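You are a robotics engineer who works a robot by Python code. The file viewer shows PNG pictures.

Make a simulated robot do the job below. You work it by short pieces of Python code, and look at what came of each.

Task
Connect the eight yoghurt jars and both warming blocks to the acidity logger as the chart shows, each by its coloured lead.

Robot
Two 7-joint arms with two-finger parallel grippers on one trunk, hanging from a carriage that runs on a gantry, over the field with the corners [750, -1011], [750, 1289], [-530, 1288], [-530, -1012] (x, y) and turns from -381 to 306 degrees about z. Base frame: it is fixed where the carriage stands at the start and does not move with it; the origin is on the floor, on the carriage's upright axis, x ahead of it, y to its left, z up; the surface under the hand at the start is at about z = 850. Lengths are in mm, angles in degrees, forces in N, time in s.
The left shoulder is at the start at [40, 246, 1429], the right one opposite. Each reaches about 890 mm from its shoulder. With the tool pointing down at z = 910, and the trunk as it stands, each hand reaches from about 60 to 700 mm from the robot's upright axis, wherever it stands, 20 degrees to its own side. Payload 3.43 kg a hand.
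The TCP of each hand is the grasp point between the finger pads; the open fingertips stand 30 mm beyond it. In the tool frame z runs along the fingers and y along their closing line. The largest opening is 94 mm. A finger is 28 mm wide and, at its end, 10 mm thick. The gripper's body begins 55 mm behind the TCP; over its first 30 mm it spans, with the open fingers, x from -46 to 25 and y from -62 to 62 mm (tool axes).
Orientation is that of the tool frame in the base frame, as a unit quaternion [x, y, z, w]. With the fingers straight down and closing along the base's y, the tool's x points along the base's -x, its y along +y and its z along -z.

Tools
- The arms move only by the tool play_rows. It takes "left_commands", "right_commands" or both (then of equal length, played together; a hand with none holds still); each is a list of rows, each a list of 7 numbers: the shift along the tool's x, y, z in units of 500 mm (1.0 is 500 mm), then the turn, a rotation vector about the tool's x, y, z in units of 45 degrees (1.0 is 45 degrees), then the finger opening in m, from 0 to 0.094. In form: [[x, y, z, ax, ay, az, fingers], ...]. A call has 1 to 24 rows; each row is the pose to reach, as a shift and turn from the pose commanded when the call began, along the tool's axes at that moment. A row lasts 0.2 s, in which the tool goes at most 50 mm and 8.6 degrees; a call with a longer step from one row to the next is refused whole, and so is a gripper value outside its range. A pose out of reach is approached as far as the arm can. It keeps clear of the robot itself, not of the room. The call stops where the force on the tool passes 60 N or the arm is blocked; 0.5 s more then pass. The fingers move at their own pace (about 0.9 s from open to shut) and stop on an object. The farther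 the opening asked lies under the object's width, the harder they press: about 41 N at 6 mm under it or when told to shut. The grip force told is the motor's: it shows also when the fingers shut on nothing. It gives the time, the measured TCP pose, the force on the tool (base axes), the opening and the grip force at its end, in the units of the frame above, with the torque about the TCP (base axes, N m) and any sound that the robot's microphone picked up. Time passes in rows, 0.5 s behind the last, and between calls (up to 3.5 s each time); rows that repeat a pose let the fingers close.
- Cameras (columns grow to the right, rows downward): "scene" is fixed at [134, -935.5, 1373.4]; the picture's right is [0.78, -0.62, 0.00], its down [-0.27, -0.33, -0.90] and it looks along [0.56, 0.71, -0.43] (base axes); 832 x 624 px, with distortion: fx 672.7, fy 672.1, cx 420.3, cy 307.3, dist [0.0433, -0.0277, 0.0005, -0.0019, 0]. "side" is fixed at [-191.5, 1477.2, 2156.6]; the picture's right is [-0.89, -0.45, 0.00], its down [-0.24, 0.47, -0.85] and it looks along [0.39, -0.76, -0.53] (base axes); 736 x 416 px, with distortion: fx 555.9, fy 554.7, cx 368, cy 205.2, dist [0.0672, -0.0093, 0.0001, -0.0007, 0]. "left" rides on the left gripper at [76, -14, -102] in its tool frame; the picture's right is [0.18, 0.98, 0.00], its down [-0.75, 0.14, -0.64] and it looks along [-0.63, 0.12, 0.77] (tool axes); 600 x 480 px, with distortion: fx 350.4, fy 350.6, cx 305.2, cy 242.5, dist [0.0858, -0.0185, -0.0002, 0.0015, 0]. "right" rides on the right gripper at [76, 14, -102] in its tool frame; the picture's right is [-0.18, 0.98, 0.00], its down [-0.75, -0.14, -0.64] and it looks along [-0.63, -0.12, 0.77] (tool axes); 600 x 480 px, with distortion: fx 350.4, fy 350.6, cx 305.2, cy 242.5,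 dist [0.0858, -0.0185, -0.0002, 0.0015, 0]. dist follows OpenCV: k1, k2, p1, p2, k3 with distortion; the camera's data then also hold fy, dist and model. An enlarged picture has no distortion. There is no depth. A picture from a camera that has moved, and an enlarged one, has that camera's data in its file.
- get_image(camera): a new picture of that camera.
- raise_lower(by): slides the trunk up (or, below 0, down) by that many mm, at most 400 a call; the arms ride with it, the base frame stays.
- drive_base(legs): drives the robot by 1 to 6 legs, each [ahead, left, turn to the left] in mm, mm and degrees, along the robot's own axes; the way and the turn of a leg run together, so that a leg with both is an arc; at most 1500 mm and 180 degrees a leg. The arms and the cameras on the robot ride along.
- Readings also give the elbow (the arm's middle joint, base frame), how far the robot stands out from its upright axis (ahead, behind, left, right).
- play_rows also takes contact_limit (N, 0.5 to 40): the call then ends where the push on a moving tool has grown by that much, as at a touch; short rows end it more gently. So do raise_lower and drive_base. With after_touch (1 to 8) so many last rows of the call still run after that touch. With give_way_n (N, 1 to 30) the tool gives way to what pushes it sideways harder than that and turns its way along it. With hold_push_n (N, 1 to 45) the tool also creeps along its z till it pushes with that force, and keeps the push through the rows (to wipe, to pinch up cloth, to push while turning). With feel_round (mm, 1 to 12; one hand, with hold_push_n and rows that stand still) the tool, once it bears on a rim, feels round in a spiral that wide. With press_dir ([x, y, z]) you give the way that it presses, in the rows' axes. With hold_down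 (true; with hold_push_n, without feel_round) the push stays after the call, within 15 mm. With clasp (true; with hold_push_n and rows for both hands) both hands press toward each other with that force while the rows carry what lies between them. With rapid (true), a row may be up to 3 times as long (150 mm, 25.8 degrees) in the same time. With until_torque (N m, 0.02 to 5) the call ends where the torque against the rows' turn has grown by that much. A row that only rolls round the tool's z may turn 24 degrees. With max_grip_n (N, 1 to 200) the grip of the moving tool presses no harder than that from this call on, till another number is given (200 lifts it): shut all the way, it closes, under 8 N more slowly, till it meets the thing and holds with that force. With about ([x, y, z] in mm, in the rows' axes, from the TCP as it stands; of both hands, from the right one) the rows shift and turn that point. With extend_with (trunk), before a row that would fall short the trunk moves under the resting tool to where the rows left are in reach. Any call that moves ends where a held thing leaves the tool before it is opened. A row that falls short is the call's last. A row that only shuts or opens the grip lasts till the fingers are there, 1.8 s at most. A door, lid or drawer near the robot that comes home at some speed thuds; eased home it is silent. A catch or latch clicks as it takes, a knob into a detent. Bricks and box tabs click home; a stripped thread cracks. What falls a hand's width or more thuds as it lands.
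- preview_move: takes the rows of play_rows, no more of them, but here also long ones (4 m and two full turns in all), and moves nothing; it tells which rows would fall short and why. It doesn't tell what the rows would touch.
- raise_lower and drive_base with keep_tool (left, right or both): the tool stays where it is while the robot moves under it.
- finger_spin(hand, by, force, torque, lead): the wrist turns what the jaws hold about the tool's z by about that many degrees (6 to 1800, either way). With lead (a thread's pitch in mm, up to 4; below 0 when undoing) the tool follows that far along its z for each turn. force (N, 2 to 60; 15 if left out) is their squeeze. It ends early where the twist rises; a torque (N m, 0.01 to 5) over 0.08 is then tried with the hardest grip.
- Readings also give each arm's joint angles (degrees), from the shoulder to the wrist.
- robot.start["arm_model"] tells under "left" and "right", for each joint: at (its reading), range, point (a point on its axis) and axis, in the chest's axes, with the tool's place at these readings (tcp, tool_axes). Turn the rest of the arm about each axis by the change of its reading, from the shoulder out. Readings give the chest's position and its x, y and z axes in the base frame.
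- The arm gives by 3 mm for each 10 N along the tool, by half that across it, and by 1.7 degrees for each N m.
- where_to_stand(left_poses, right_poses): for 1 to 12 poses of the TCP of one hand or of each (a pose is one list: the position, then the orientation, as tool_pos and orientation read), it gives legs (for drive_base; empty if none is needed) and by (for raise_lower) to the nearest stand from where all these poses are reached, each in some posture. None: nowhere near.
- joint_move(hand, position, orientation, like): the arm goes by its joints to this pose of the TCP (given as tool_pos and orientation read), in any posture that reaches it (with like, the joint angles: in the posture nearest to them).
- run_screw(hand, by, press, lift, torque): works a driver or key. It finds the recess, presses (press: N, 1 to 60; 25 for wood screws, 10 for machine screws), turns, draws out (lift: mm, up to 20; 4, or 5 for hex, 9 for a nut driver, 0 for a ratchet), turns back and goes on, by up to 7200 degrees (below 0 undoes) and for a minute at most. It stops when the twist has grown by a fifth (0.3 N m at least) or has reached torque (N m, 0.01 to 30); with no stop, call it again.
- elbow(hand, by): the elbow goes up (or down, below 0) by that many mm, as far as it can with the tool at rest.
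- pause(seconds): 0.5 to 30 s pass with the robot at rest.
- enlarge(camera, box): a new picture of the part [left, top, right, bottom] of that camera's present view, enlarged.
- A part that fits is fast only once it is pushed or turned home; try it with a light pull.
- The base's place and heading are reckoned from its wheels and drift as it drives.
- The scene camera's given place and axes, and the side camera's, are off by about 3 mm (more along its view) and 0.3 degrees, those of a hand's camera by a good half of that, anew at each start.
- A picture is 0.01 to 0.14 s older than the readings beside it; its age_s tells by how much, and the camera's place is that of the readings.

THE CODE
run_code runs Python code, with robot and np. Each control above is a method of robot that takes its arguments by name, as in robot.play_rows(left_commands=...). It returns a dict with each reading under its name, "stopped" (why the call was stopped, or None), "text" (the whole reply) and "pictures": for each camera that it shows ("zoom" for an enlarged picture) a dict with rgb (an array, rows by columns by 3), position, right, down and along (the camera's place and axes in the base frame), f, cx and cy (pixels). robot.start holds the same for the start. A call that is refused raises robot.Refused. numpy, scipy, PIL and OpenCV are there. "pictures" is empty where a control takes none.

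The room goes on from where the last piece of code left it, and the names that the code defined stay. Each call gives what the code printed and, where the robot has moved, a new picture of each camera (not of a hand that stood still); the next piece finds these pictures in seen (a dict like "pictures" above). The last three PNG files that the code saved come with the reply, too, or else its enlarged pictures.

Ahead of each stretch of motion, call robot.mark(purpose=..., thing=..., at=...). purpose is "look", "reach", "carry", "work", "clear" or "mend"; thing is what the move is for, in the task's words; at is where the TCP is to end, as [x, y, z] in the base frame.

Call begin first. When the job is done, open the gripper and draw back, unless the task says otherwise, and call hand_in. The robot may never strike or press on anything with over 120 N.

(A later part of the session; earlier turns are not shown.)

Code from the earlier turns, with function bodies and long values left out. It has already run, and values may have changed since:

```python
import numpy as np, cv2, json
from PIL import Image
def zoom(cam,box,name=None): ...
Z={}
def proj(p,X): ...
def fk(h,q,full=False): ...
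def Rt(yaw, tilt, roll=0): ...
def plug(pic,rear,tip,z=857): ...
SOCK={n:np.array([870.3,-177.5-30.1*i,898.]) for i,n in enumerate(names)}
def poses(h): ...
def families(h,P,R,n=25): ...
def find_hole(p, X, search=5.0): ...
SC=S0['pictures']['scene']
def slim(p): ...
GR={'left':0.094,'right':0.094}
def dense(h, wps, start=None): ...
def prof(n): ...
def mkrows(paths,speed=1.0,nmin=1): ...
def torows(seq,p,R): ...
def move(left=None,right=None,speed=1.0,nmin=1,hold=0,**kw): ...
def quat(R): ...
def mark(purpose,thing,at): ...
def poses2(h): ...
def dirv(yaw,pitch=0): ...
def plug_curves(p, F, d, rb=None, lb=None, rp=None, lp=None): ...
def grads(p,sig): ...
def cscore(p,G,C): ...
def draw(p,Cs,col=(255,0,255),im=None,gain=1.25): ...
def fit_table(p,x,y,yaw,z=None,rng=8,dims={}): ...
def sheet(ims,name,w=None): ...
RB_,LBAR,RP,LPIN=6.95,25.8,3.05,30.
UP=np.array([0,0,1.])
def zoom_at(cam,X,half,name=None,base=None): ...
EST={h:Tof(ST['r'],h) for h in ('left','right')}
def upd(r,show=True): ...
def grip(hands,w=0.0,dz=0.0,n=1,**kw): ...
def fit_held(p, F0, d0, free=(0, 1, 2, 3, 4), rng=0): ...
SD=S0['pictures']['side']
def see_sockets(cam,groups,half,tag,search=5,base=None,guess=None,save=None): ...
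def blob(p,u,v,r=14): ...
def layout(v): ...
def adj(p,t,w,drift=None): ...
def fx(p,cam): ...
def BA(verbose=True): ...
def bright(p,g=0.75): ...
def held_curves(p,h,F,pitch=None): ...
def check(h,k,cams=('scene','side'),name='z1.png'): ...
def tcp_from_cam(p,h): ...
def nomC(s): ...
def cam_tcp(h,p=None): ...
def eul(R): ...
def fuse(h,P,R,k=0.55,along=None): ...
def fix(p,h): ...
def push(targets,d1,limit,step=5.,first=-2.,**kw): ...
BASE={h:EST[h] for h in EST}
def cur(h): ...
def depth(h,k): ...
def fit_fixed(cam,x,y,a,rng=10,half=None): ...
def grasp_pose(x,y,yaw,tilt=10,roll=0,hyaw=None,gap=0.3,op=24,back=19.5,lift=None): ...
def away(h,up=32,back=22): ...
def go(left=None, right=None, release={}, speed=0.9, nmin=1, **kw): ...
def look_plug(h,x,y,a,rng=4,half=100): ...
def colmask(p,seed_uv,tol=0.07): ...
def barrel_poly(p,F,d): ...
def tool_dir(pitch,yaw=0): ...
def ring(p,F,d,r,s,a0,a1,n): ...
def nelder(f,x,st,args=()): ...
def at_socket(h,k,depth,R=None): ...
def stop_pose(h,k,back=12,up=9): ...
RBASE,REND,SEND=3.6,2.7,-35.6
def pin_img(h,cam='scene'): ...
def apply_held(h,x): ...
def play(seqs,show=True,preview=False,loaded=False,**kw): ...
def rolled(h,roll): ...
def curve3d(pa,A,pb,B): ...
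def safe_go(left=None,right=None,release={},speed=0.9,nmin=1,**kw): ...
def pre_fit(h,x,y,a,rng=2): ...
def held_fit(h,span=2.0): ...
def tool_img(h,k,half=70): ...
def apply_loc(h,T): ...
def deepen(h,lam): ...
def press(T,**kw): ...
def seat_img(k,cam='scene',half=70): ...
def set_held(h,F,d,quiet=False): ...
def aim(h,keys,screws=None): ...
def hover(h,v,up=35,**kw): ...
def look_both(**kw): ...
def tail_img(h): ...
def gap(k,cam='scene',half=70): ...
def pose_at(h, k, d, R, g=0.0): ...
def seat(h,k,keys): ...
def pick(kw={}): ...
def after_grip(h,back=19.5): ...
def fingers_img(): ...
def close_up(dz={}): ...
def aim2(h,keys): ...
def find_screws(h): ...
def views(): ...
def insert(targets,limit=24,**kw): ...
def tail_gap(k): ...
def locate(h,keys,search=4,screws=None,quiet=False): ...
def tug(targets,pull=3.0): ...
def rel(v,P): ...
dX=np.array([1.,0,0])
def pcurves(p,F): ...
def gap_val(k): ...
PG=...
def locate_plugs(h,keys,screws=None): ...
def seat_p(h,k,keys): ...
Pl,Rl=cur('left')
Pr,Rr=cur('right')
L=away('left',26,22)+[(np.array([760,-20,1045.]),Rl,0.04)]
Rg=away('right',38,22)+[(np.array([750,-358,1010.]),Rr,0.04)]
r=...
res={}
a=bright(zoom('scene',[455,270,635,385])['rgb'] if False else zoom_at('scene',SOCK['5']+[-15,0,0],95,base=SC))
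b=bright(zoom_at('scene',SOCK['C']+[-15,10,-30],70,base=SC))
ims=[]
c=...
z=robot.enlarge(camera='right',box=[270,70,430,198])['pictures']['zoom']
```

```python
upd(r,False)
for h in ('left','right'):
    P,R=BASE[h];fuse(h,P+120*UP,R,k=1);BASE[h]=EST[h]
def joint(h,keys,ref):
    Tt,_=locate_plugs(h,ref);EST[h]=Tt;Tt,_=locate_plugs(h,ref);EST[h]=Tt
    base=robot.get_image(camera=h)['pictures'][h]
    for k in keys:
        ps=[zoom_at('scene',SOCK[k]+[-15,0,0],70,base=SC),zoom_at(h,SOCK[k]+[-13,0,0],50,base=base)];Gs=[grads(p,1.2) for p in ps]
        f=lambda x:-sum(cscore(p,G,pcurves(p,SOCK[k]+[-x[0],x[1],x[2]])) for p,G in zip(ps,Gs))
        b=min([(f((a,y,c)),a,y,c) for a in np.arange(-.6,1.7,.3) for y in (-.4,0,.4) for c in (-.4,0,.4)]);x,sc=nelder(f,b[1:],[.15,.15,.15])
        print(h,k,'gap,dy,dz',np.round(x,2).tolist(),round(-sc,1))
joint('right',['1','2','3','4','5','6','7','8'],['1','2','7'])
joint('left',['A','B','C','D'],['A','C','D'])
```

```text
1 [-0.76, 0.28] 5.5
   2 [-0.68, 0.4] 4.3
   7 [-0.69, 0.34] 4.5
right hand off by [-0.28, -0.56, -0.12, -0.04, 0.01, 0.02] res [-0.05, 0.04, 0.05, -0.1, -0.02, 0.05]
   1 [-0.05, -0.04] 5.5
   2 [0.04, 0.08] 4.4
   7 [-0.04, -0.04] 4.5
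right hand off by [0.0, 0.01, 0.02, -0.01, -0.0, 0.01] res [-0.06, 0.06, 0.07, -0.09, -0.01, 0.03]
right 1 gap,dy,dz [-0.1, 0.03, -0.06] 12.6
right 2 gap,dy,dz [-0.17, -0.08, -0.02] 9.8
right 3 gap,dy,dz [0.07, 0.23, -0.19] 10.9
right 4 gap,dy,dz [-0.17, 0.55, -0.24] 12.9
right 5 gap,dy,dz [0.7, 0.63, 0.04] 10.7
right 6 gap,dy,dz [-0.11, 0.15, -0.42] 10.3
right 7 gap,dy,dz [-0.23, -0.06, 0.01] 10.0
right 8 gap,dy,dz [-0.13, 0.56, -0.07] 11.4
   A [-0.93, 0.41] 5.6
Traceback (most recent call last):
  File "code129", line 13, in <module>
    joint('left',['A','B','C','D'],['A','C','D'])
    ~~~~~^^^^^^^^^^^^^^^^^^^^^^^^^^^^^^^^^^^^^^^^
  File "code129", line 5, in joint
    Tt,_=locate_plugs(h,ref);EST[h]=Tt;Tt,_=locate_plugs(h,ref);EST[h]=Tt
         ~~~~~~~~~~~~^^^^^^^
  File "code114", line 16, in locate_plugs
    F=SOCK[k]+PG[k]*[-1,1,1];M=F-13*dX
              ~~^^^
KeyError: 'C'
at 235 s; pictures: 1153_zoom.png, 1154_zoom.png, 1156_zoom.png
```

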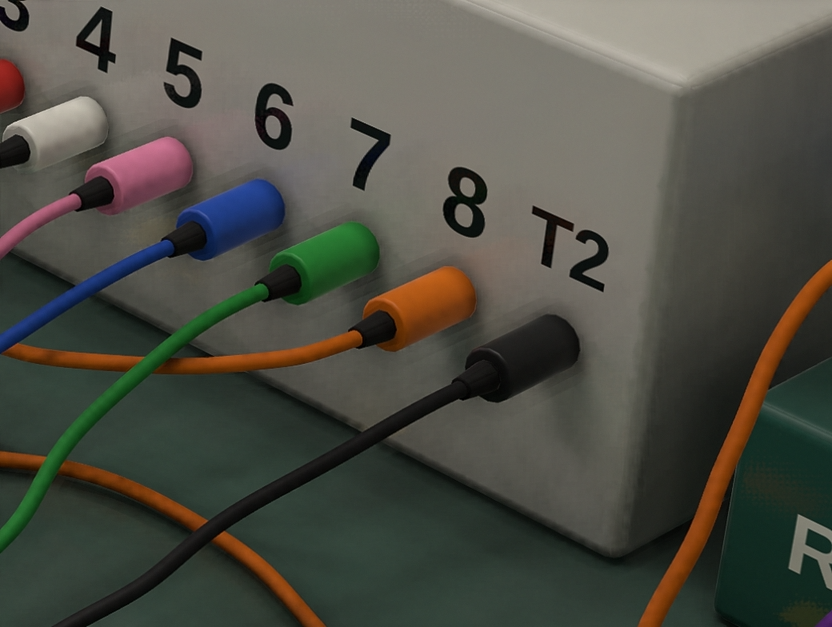

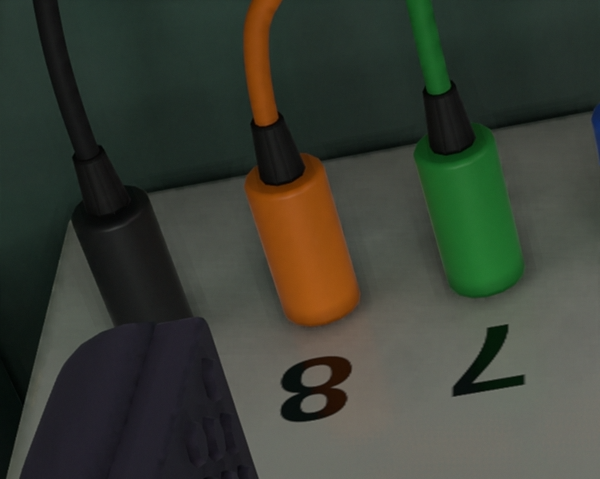

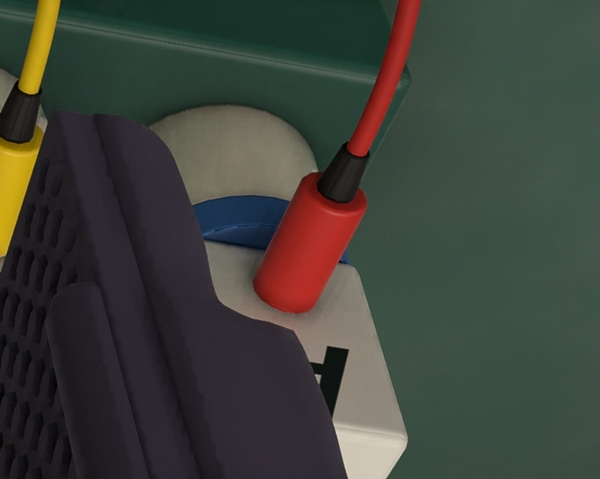

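```python
PG['C']=gap_val('C')[0]
joint('left',['A','B','C','D','LB'],['A','C','D'])
joint('right',['E','F','T1','T2'],['1','2','7'])
Image.fromarray(np.zeros((10,10,3),np.uint8)).save('z1.png')
```

```text
A [-0.93, 0.41] 5.6
   C [-0.68, 0.63] 4.8
   D [-0.35, 0.81] 6.9
left hand off by [-0.18, -0.54, -0.82, -0.0, 0.02, -0.03] res [-0.02, -0.0, -0.07, 0.03, 0.07, -0.05]
   A [0.01, -0.01] 5.6
   C [-0.08, -0.02] 4.8
   D [0.06, 0.04] 6.9
left hand off by [0.03, -0.03, -0.05, 0.01, -0.0, -0.0] res [0.02, 0.0, -0.09, 0.02, 0.06, -0.02]
left A gap,dy,dz [-0.32, -0.06, -0.08] 12.9
left B gap,dy,dz [0.73, -0.26, -0.18] 13.5
left C gap,dy,dz [-0.13, -0.09, -0.09] 11.0
left D gap,dy,dz [-0.24, -0.1, -0.05] 14.0
left LB gap,dy,dz [-0.26, -0.14, 0.02] 9.4
   1 [-0.04, -0.05] 5.7
   2 [0.05, 0.07] 4.4
   7 [-0.02, -0.02] 4.5
right hand off by [-0.0, 0.02, 0.01, -0.01, -0.0, 0.0] res [-0.06, 0.07, 0.07, -0.09, -0.01, 0.02]
   1 [-0.04, -0.05] 5.6
   2 [0.05, 0.07] 4.3
   7 [-0.01, -0.01] 4.5
right hand off by [-0.0, 0.02, 0.0, -0.0, 0.0, -0.0] res [-0.06, 0.07, 0.07, -0.09, -0.01, 0.02]
right E gap,dy,dz [-0.1, -0.01, -0.21] 11.1
right F gap,dy,dz [-0.03, -0.08, -0.26] 8.7
right T1 gap,dy,dz [0.02, -0.13, 0.02] 9.0
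right T2 gap,dy,dz [0.21, -0.06, -0.1] 9.7
at 235 s; pictures: z1.png
```

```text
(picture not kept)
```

```python
PG.update({'1':np.array([-0.1,0.03,-0.06]),'2':np.array([-0.17,-0.08,-0.02]),'3':np.array([0.07,0.23,-0.19]),'4':np.array([-0.17,0.55,-0.24]),'6':np.array([-0.11,0.15,-0.42]),'7':np.array([-0.23,-0.06,0.01]),'8':np.array([-0.13,0.56,-0.07]),'C':np.array([-0.13,-0.09,-0.09])})
T={'left':'B','right':'5'};R8=Rt(0,8)
GP={h:SOCK[k]+[29.2,0.5 if k=='5' else -0.2,0]-R8@np.array([-51.,0,32.8]) for h,k in T.items()}
print(GP)
mark('reach','yellow plug in jar B and pink plug in socket 5',GP['left'])
r=robot.raise_lower(by=-120);upd(r,False)
for h in T:
    fuse(h,EST[h][0]-120*UP,EST[h][1],k=1);BASE[h]=EST[h];print(h,EST[h][0])
r=safe_go(left=[(GP['left']+[-35,-8,40],R8,0.024),(GP['left']+[-10,0,18],R8,0.024)],right=[(GP['right']+[-35,-5,48],R8,0.0195),(GP['right']+[-10,0,18],R8,0.0195)],speed=0.7)
if r is not None:
    TL,a=locate_plugs('left',['A','C','LB']);TR,b=locate_plugs('right',['3','2','8'])
    Image.fromarray(np.vstack([a,b])).save('z1.png')
```

```text
{'left': array([862.1,  41.2, 995.1]), 'right': array([ 843.8, -326. ,  926.1])}
left [ 759.7  -20.1 1045.1]
right [ 752.2 -356.2 1011.3]
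t=238.7 stopped=None
 left: [ 849.9   43.4 1011.1] yaw 0.2 roll -0.1 tilt 7.8 F [-0.8, 0.0, 0.7] T [0.01, 0.01, -0.01] w 24.3 g 0.0 q [8, 0, 20, 92, -13, -92, -6]
 right: [ 833.4 -326.   944.7] yaw -0.1 roll 0.1 tilt 8.0 F [0.1, 0.1, 0.2] T [0.03, -0.01, 0.01] w 19.4 g 0.1 q [18, -1, -35, 72, -26, -79, 60] 
   left measured-aim [-2.1  1.8 -1.9]
   right measured-aim [-0.2  0.8  0.2]
   A [-0.68, 1.2] 4.4
   C [0.63, 1.08] 3.6
   LB [-0.22, 0.87] 4.1
left hand off by [-0.42, 0.12, -1.41, -0.02, -0.02, 0.02] res [0.01, -0.1, 0.02, 0.01, -0.02, 0.05]
   3 [0.2, -0.26] 3.9
   2 [0.01, -0.34] 3.4
   8 [0.72, -0.42] 4.3
right hand off by [0.79, 0.33, -0.6, 0.03, -0.0, -0.04] res [0.04, 0.01, -0.05, 0.04, 0.02, -0.06]
at 239 s; pictures: scene, right, left, side, z1.png
```

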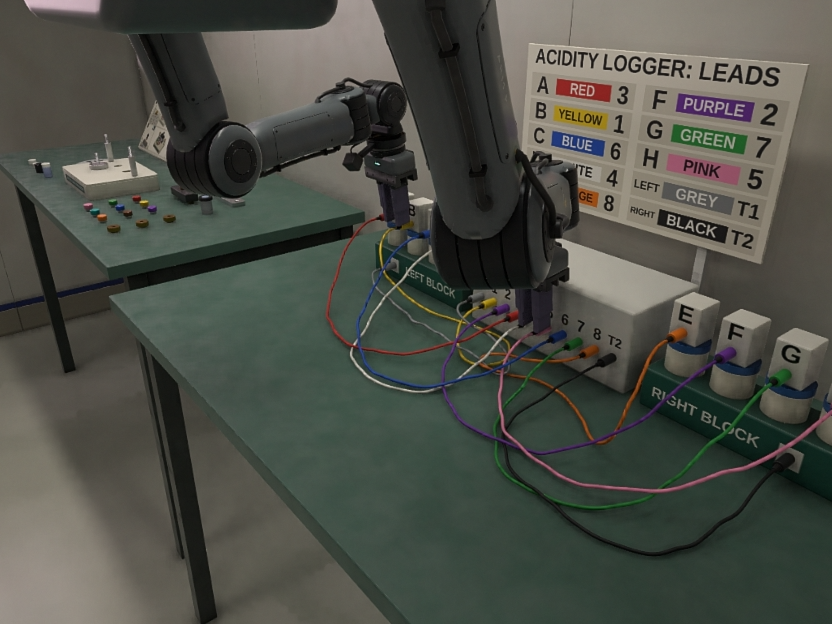

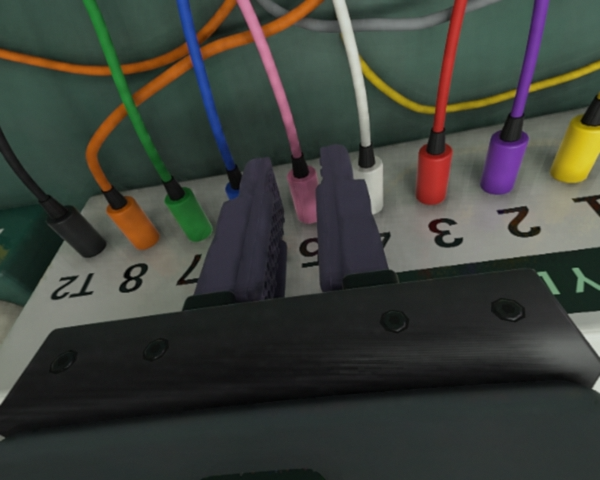

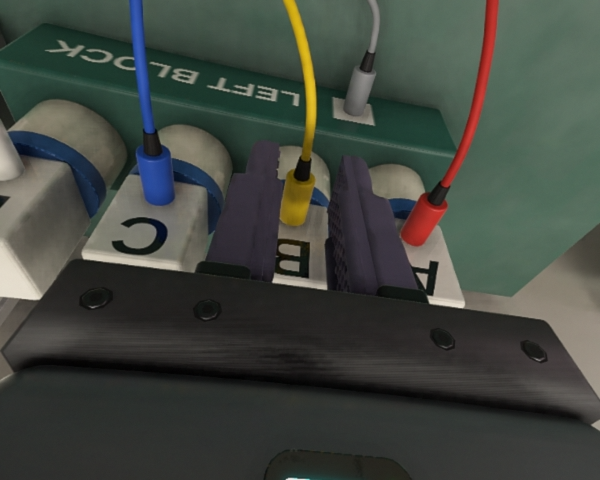

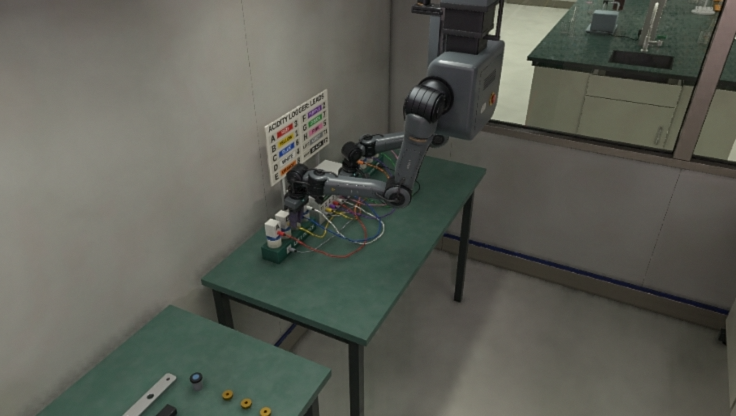

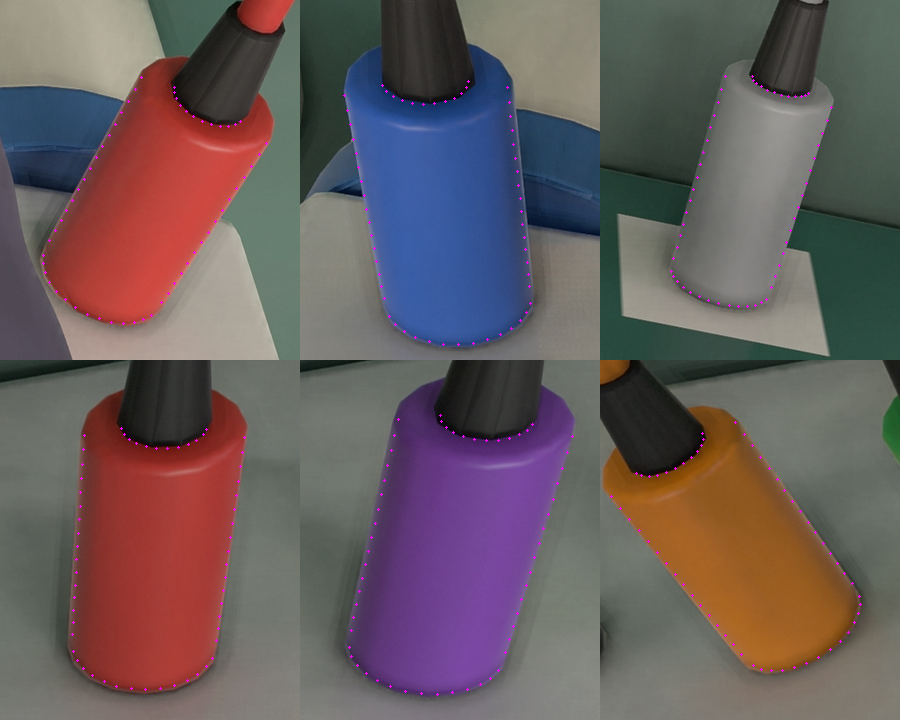

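```python
apply_loc('left',TL);apply_loc('right',TR)
s={h:[(GP[h]+[-6,0,11],R8,GR[h]),(GP[h]+[-2,0,4],R8,GR[h]),(GP[h],R8,GR[h])] for h in T}
r=play(s,contact_limit=5)
TL,a=locate_plugs('left',['A','C','LB']);TR,b=locate_plugs('right',['3','2','8'])
apply_loc('left',TL);apply_loc('right',TR)
print({h:np.round(EST[h][0]-GP[h],2).tolist() for h in T})
```

```text
t=240.0 stopped=None
 left: [863.   41.4 994.9] yaw -0.2 roll -0.1 tilt 7.9 F [0.1, 0.1, 0.5] T [0.01, -0.01, 0.0] w 24.3 g 0.1 q [10, 1, 19, 87, -13, -89, -6]
 right: [ 843.1 -327.8  927. ] yaw -0.1 roll 0.1 tilt 8.1 F [-0.1, -0.3, 0.5] T [0.06, -0.02, -0.04] w 19.4 g 0.0 q [20, -1, -36, 67, -25, -76, 59] 
   left measured-aim [0.5 0.  0.1]
   right measured-aim [-0.6 -1.   0.4]
   A [-0.35, -0.46] 4.1
   C [0.24, -0.19] 3.6
   LB [-0.05, -0.74] 4.1
left hand off by [0.84, -0.03, -0.57, 0.03, -0.04, -0.04] res [-0.02, -0.02, -0.0, -0.08, 0.01, 0.11]
   3 [-0.42, -0.41] 4.0
   2 [-0.08, -0.38] 3.5
   8 [-0.85, 0.25] 4.3
right hand off by [-0.24, -0.63, 0.64, 0.03, 0.0, -0.02] res [-0.1, 0.04, 0.09, 0.01, -0.02, -0.04]
{'left': [1.09, -0.02, -0.55], 'right': [-0.58, -1.19, 0.84]}
at 240 s; pictures: scene, right, left, side, 1218_zoom.png, 1219_zoom.png, 1220_zoom.png
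```

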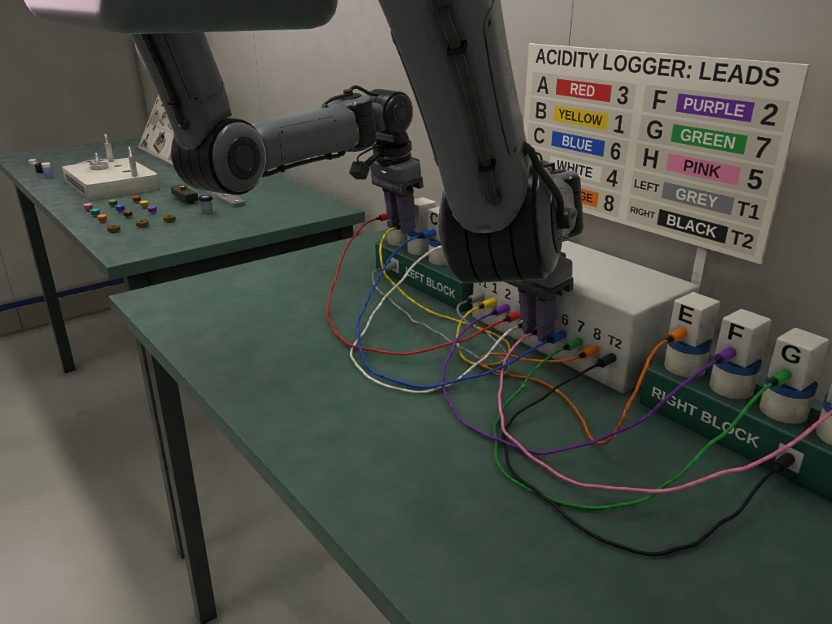

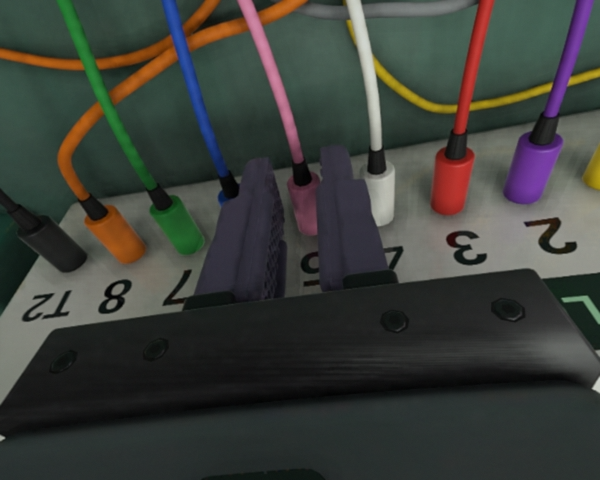

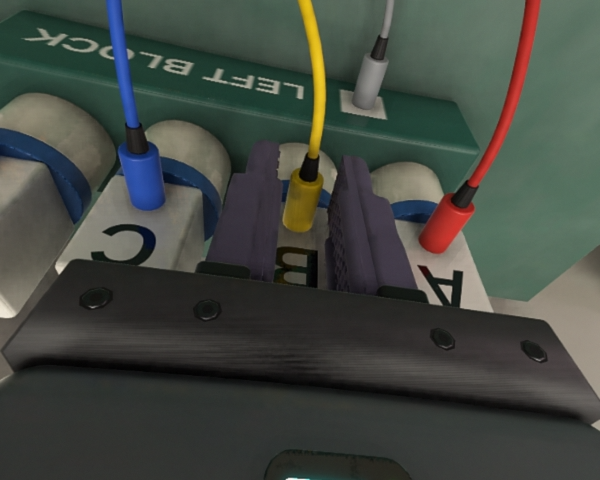

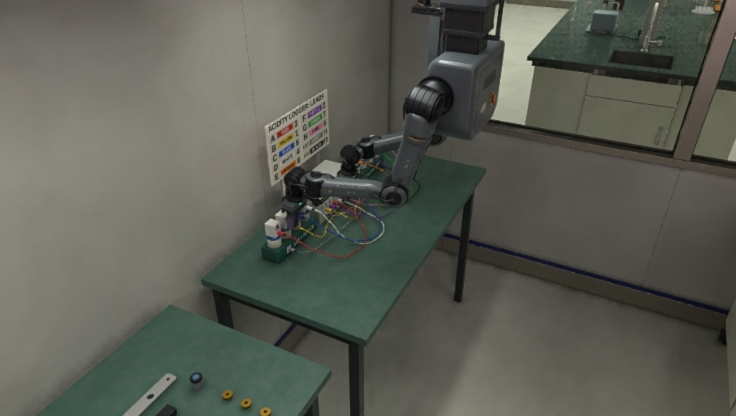

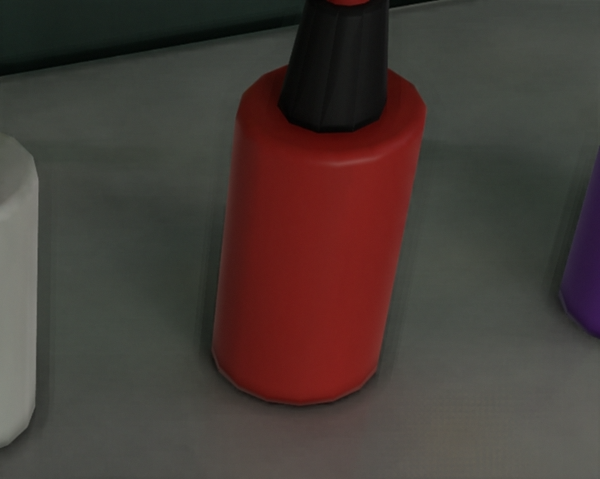

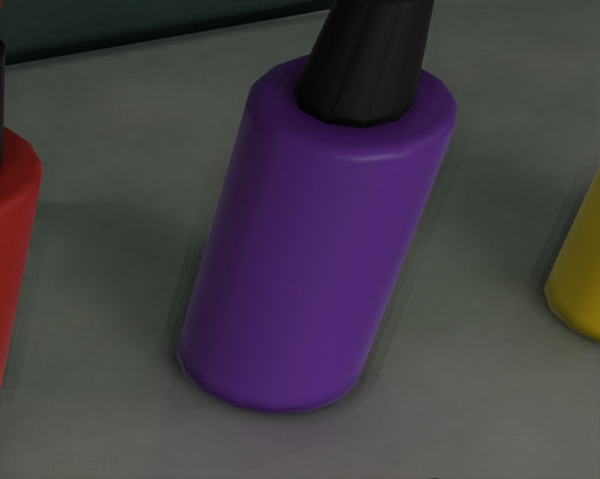

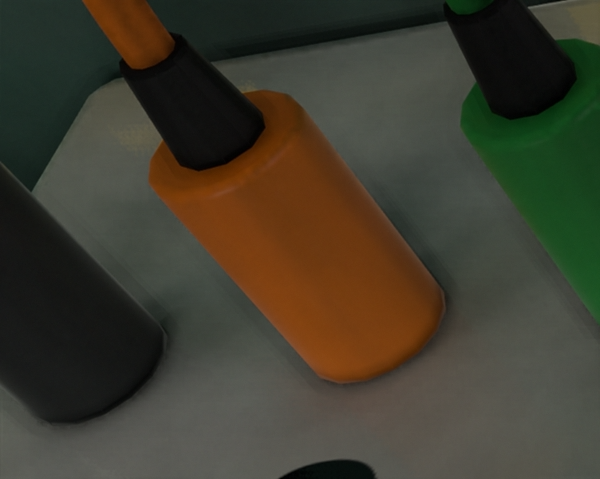

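```python
Q={'left':cur('left')[0].copy(),'right':cur('right')[0]+[0,0.7,-0.5]}
mark('work','yellow plug in jar B and pink plug in socket 5',Q['left']+[1,0,0])
r=play({h:[(Q[h],R8,0.016),(Q[h],R8,0.0),(Q[h],R8,0.0)] for h in T},show=False,loaded=True)
print({h:(r[h+'_width'],r[h+'_force']) for h in T})
if all(11<r[h+'_width']<13.6 for h in T):
    r=play({h:[(Q[h]+[d,0,0.25*d],R8,0.0) for d in (3,6,9,9)] for h in T},show=False,loaded=True,contact_limit=24)
    print({h:r[h+'_force'] for h in T},r['stopped'],r.get('heard'))
    sheet([seat_p('left','B',['A','C','LB']),seat_p('right','5',['3','2','8']),tail_gap('B'),tail_gap('5')],'z1.png')
```

```text
{'left': (12.5, [0.1, -0.5, 0.6]), 'right': (12.4, [-0.4, 0.7, 2.7])}
{'left': [-11.6, 0.8, 1.1], 'right': [-12.0, 0.7, 6.6]} None None
   A [-0.2, -0.53] 4.2
   C [0.11, -0.33] 3.7
   LB [0.04, -0.87] 4.1
left hand off by [0.81, -0.03, -0.3, 0.04, -0.06, -0.04] res [0.01, -0.06, -0.03, -0.08, 0.02, 0.15]
  seat left B gap -0.6 tip-socket [30.   0.2 -0.6]
   3 [-0.2, -0.91] 3.9
   2 [0.07, -0.9] 3.4
   8 [-0.47, -0.67] 4.2
right hand off by [0.72, -0.29, 0.44, 0.02, 0.0, 0.0] res [-0.11, 0.02, 0.08, 0.01, 0.02, -0.01]
  seat right 5 gap -0.2 tip-socket [29.3  0.1  0. ]
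B tail gap, dz [-0.09, 0.24] 9.1
5 tail gap, dz [-0.01, -0.25] 8.9
at 242 s; pictures: scene, right, left, side, z1.png
```

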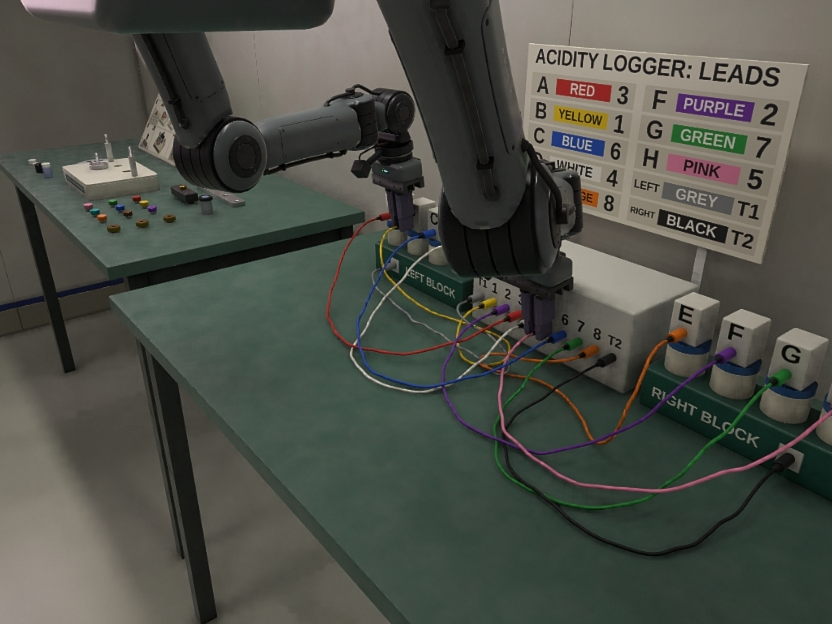

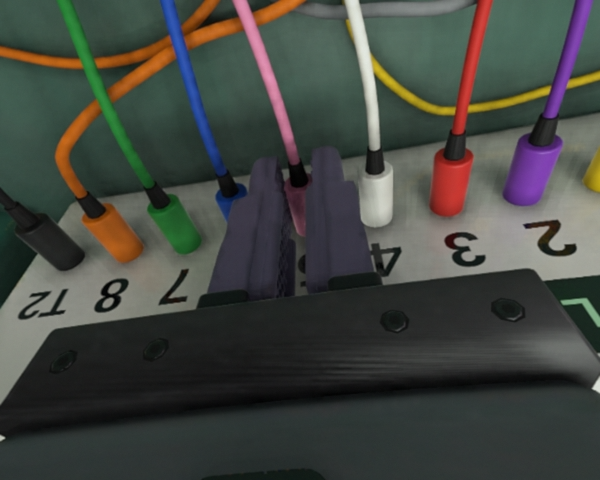

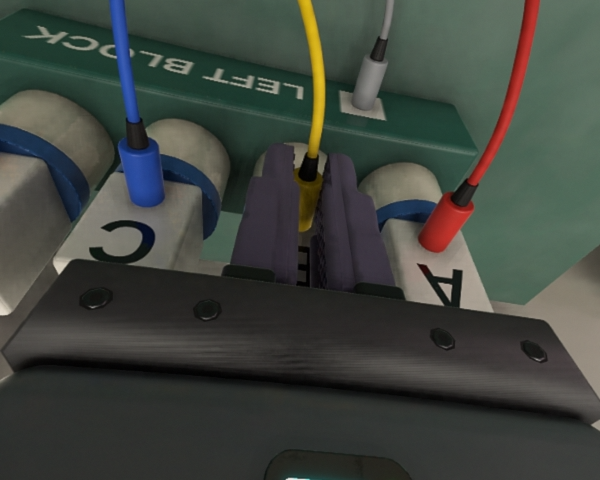

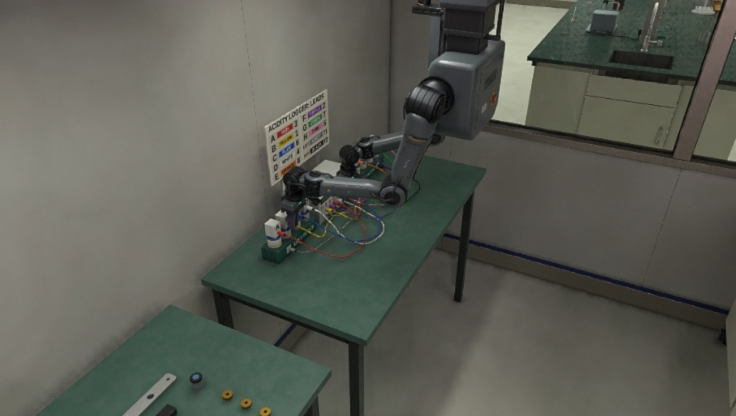

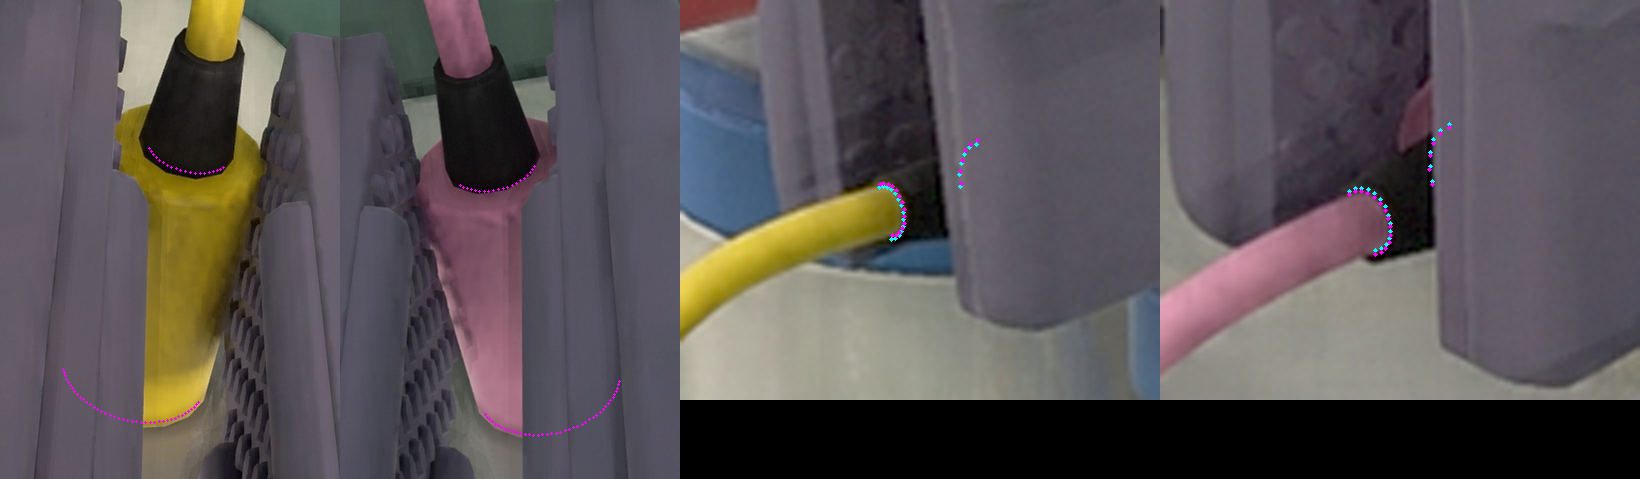

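```python
r=play({h:[(Q[h]+[d,0,0.25*d+(0.6 if h=='right' else 0)],R8,0.0) for d in (4,0.0,0.0)] for h in T},show=False,loaded=True)
print({h:r[h+'_force'] for h in T},r['stopped'],r.get('heard'))
sheet([tail_gap('B'),tail_gap('5')],'z1.png')
```

```text
{'left': [1.3, 2.0, -0.6], 'right': [2.6, 0.5, 0.3]} None None
B tail gap, dz [-0.25, -0.34] 8.6
5 tail gap, dz [0.12, -0.5] 8.7
at 243 s; pictures: scene, side, z1.png
```

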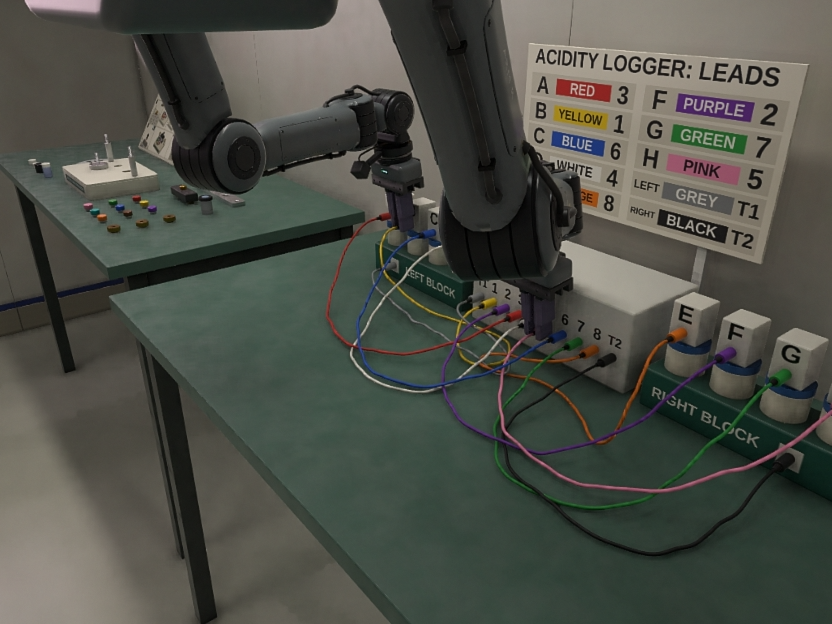

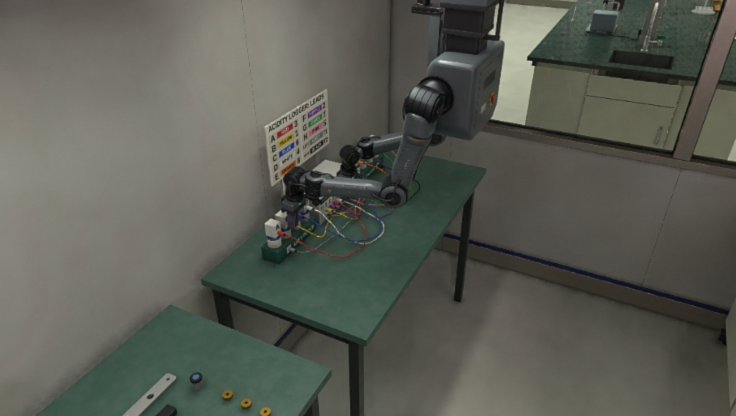

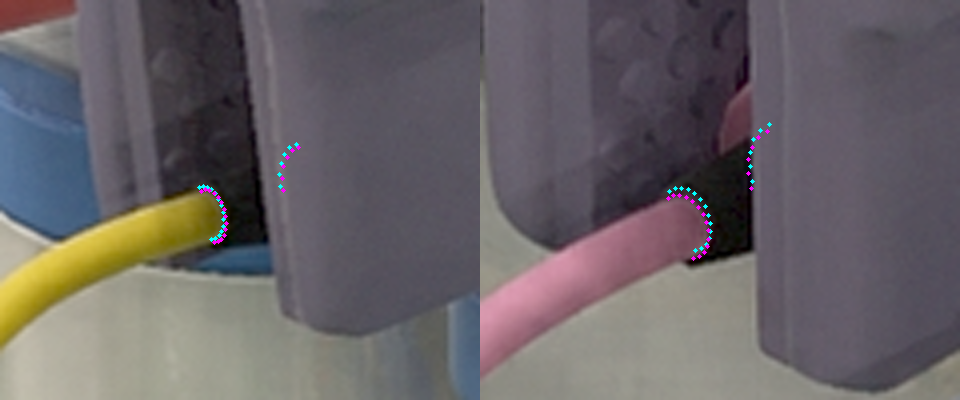

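```python
mark('clear','yellow and pink plugs',[755,-490,1075])
L=away('left',26,22)+[(np.array([770,10,1052.]),R8,0.04)]
Rg=away('right',38,22)+[(np.array([785,-380,1025.]),R8,0.03),(np.array([755,-490,1075.]),R8,0.04)]
r=safe_go(left=L,right=Rg,release={'left':0.022,'right':0.0195})
if r is not None:
    res={}
    for k in ['A','B','C','D','LB','T1','1','2','3','4','5','6','7','8','T2','E','F','G','RB']:
        x,s=gap_val(k);res[k]=(round(float(x[0]),2),round(float(s),1))
    print(res)
    Image.fromarray(np.zeros((10,10,3),np.uint8)).save('z1.png')
```

```text
t=245.8 stopped=None
 left: [ 770.3   10.2 1054.9] yaw 0.0 roll 0.1 tilt 8.1 F [-0.5, -0.5, -0.1] T [0.02, 0.0, 0.02] w 43.4 g 0.1 q [-4, -7, 20, 114, -14, -100, -6]
 right: [ 754.  -490.2 1075.8] yaw -0.0 roll 0.0 tilt 8.0 F [0.2, -0.5, -0.5] T [0.03, 0.0, 0.03] w 40.7 g 0.0 q [-6, -11, 2, 117, -39, -106, 33] 
   left measured-aim [ 0.9 -0.7  3.3]
   right measured-aim [-0.8  0.7  0.7]
{'A': (-0.82, 0.9), 'B': (1.03, 0.6), 'C': (2.35, 0.7), 'D': (4.43, 1.2), 'LB': (1.3, 0.5), 'T1': (-0.22, 5.7), '1': (-0.14, 7.3), '2': (-0.21, 5.6), '3': (0.24, 6.1), '4': (0.36, 7.3), '5': (-0.13, 6.3), '6': (-0.23, 5.6), '7': (-0.35, 5.5), '8': (0.37, 6.4), 'T2': (0.17, 6.0), 'E': (0.25, 5.8), 'F': (0.34, 4.7), 'G': (0.5, 4.5), 'RB': (-0.07, 5.2)}
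at 246 s; pictures: scene, right, left, side, z1.png
```

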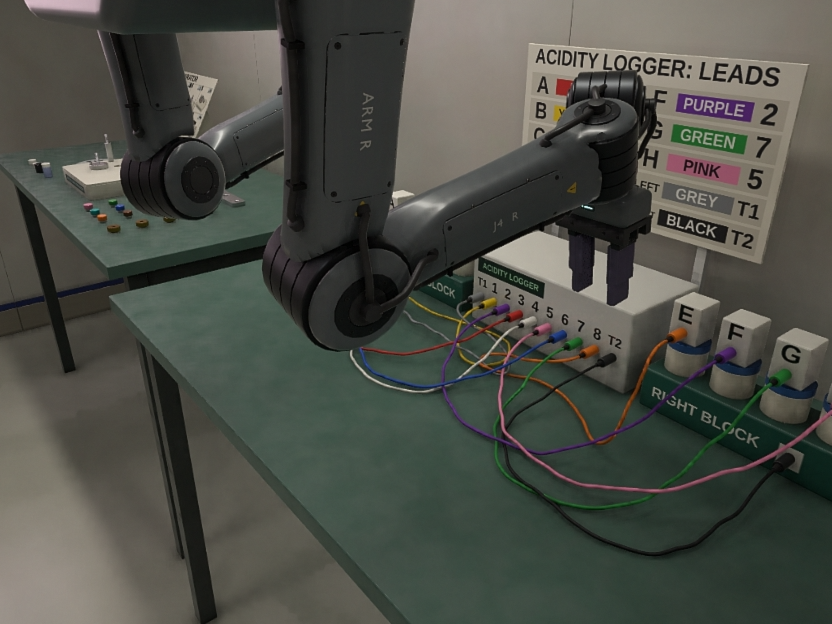

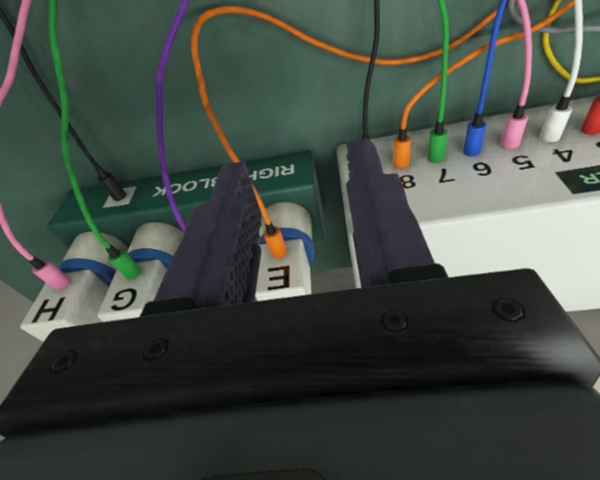

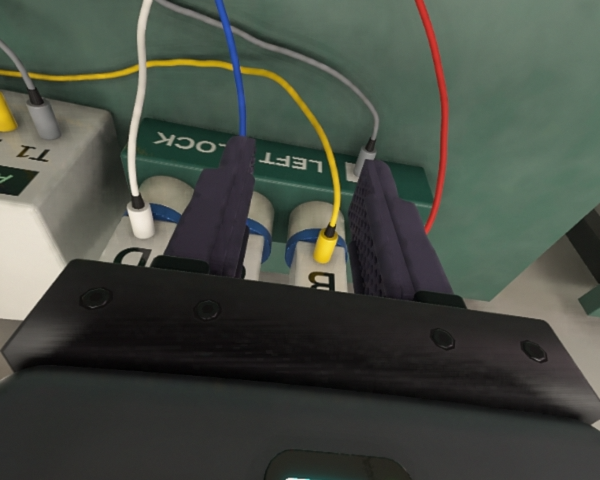

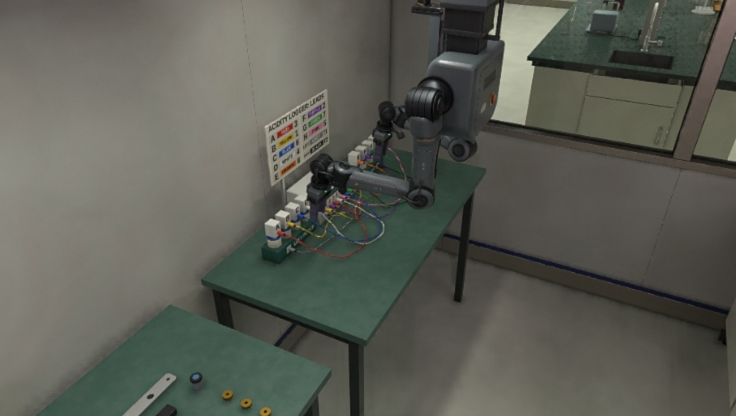

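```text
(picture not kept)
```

```python
PG.update({'E':np.array([-0.1,-0.01,-0.21]),'D':np.array([-0.24,-0.1,-0.05]),'T1':np.array([-0.1,-0.1,0.0])})
ims=[]
for h,ref,keys in (('left',['D','T1'],['B','D']),('right',['E','RB','7'],['H','G','E'])):
    for _ in range(2): Tt,_i=locate_plugs(h,ref);EST[h]=Tt
    for k in keys:
        p=zoom_at(h,SOCK[k]+[-13,0,0],50);G=grads(p,1.5)
        f=lambda x:-cscore(p,G,pcurves(p,SOCK[k]+[-x[0],x[1],-0.15]))
        b=min([(f((a,y)),a,y) for a in np.arange(-1,2.6,.3) for y in (-.8,-.4,0,.4,.8)]);x,sc=nelder(f,b[1:],[.15,.15])
        print(k,'gap,dy',np.round(x,2).tolist(),round(-sc,1))
        if k in 'BH': ims.append(draw(p,pcurves(p,SOCK[k]),im=bright(p)))
sheet(ims,'z1.png')
Image.fromarray(bright(zoom_at('side',SOCK['B']+[-15,-30,-30],45,base=SD))).save('z2.png')
```

```text
D [-0.57, -0.64] 5.8
   T1 [-0.46, -0.78] 3.5
left hand off by [0.78, -0.47, 0.28, 0.02, -0.03, 0.02] res [-0.07, 0.0, 0.04, 0.02]
   D [-0.1, 0.02] 6.0
   T1 [0.02, 0.01] 3.5
left hand off by [0.09, -0.13, -0.04, 0.02, -0.0, -0.0] res [-0.04, 0.01, 0.03, -0.01]
B gap,dy [-0.11, -0.17] 5.4
D gap,dy [-0.35, -0.18] 5.6
   E [0.09, -0.29] 5.2
   RB [0.27, 1.4] 3.7
   7 [0.37, -0.07] 4.5
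right hand off by [-0.34, 0.41, 0.64, 0.08, 0.11, -0.22] res [0.23, 0.41, -0.06, -0.32, -0.13, -0.03]
   E [0.06, -0.42] 5.2
   RB [0.14, -1.3] 4.1
   7 [-0.11, 0.04] 4.5
right hand off by [0.63, -0.17, -0.35, -0.03, -0.03, 0.2] res [-0.12, 0.06, 0.1, 0.09, -0.0, -0.14]
H gap,dy [0.17, -0.01] 4.7
G gap,dy [0.51, -0.1] 3.8
E gap,dy [-0.02, 0.15] 5.1
at 246 s; pictures: z1.png, z2.png
```

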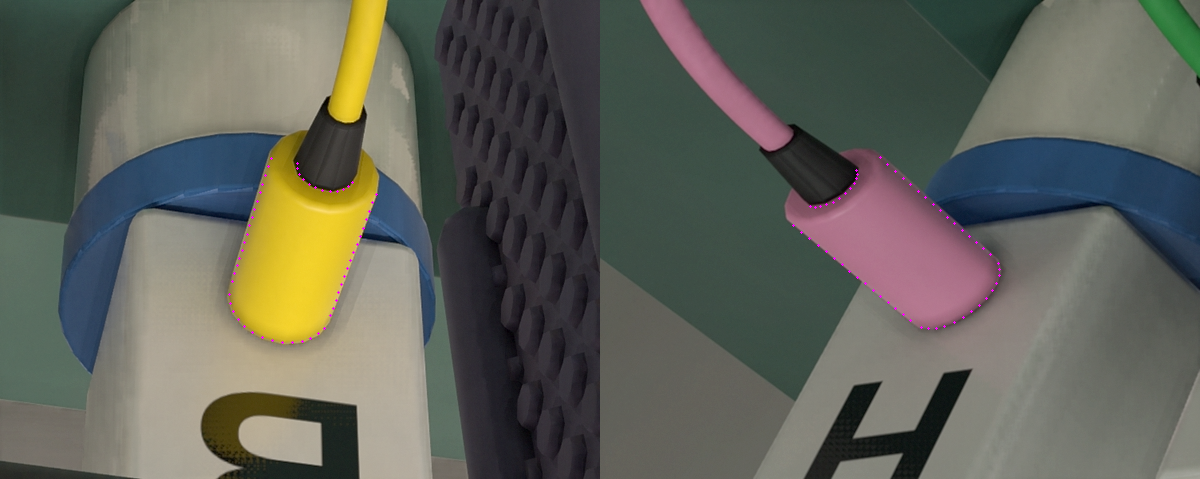

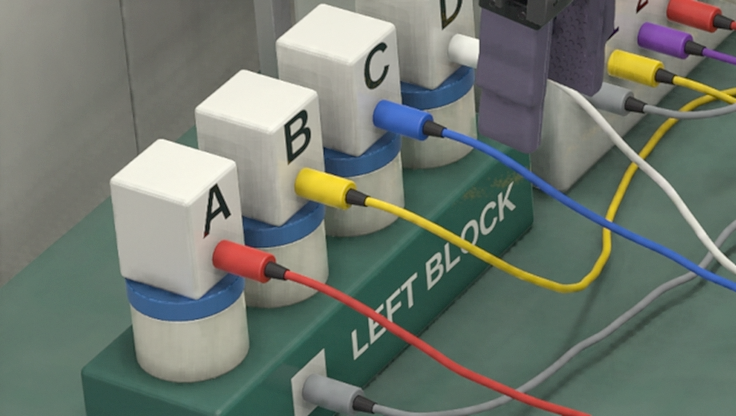

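Request:
hand_in()

```text
Handed in.
```

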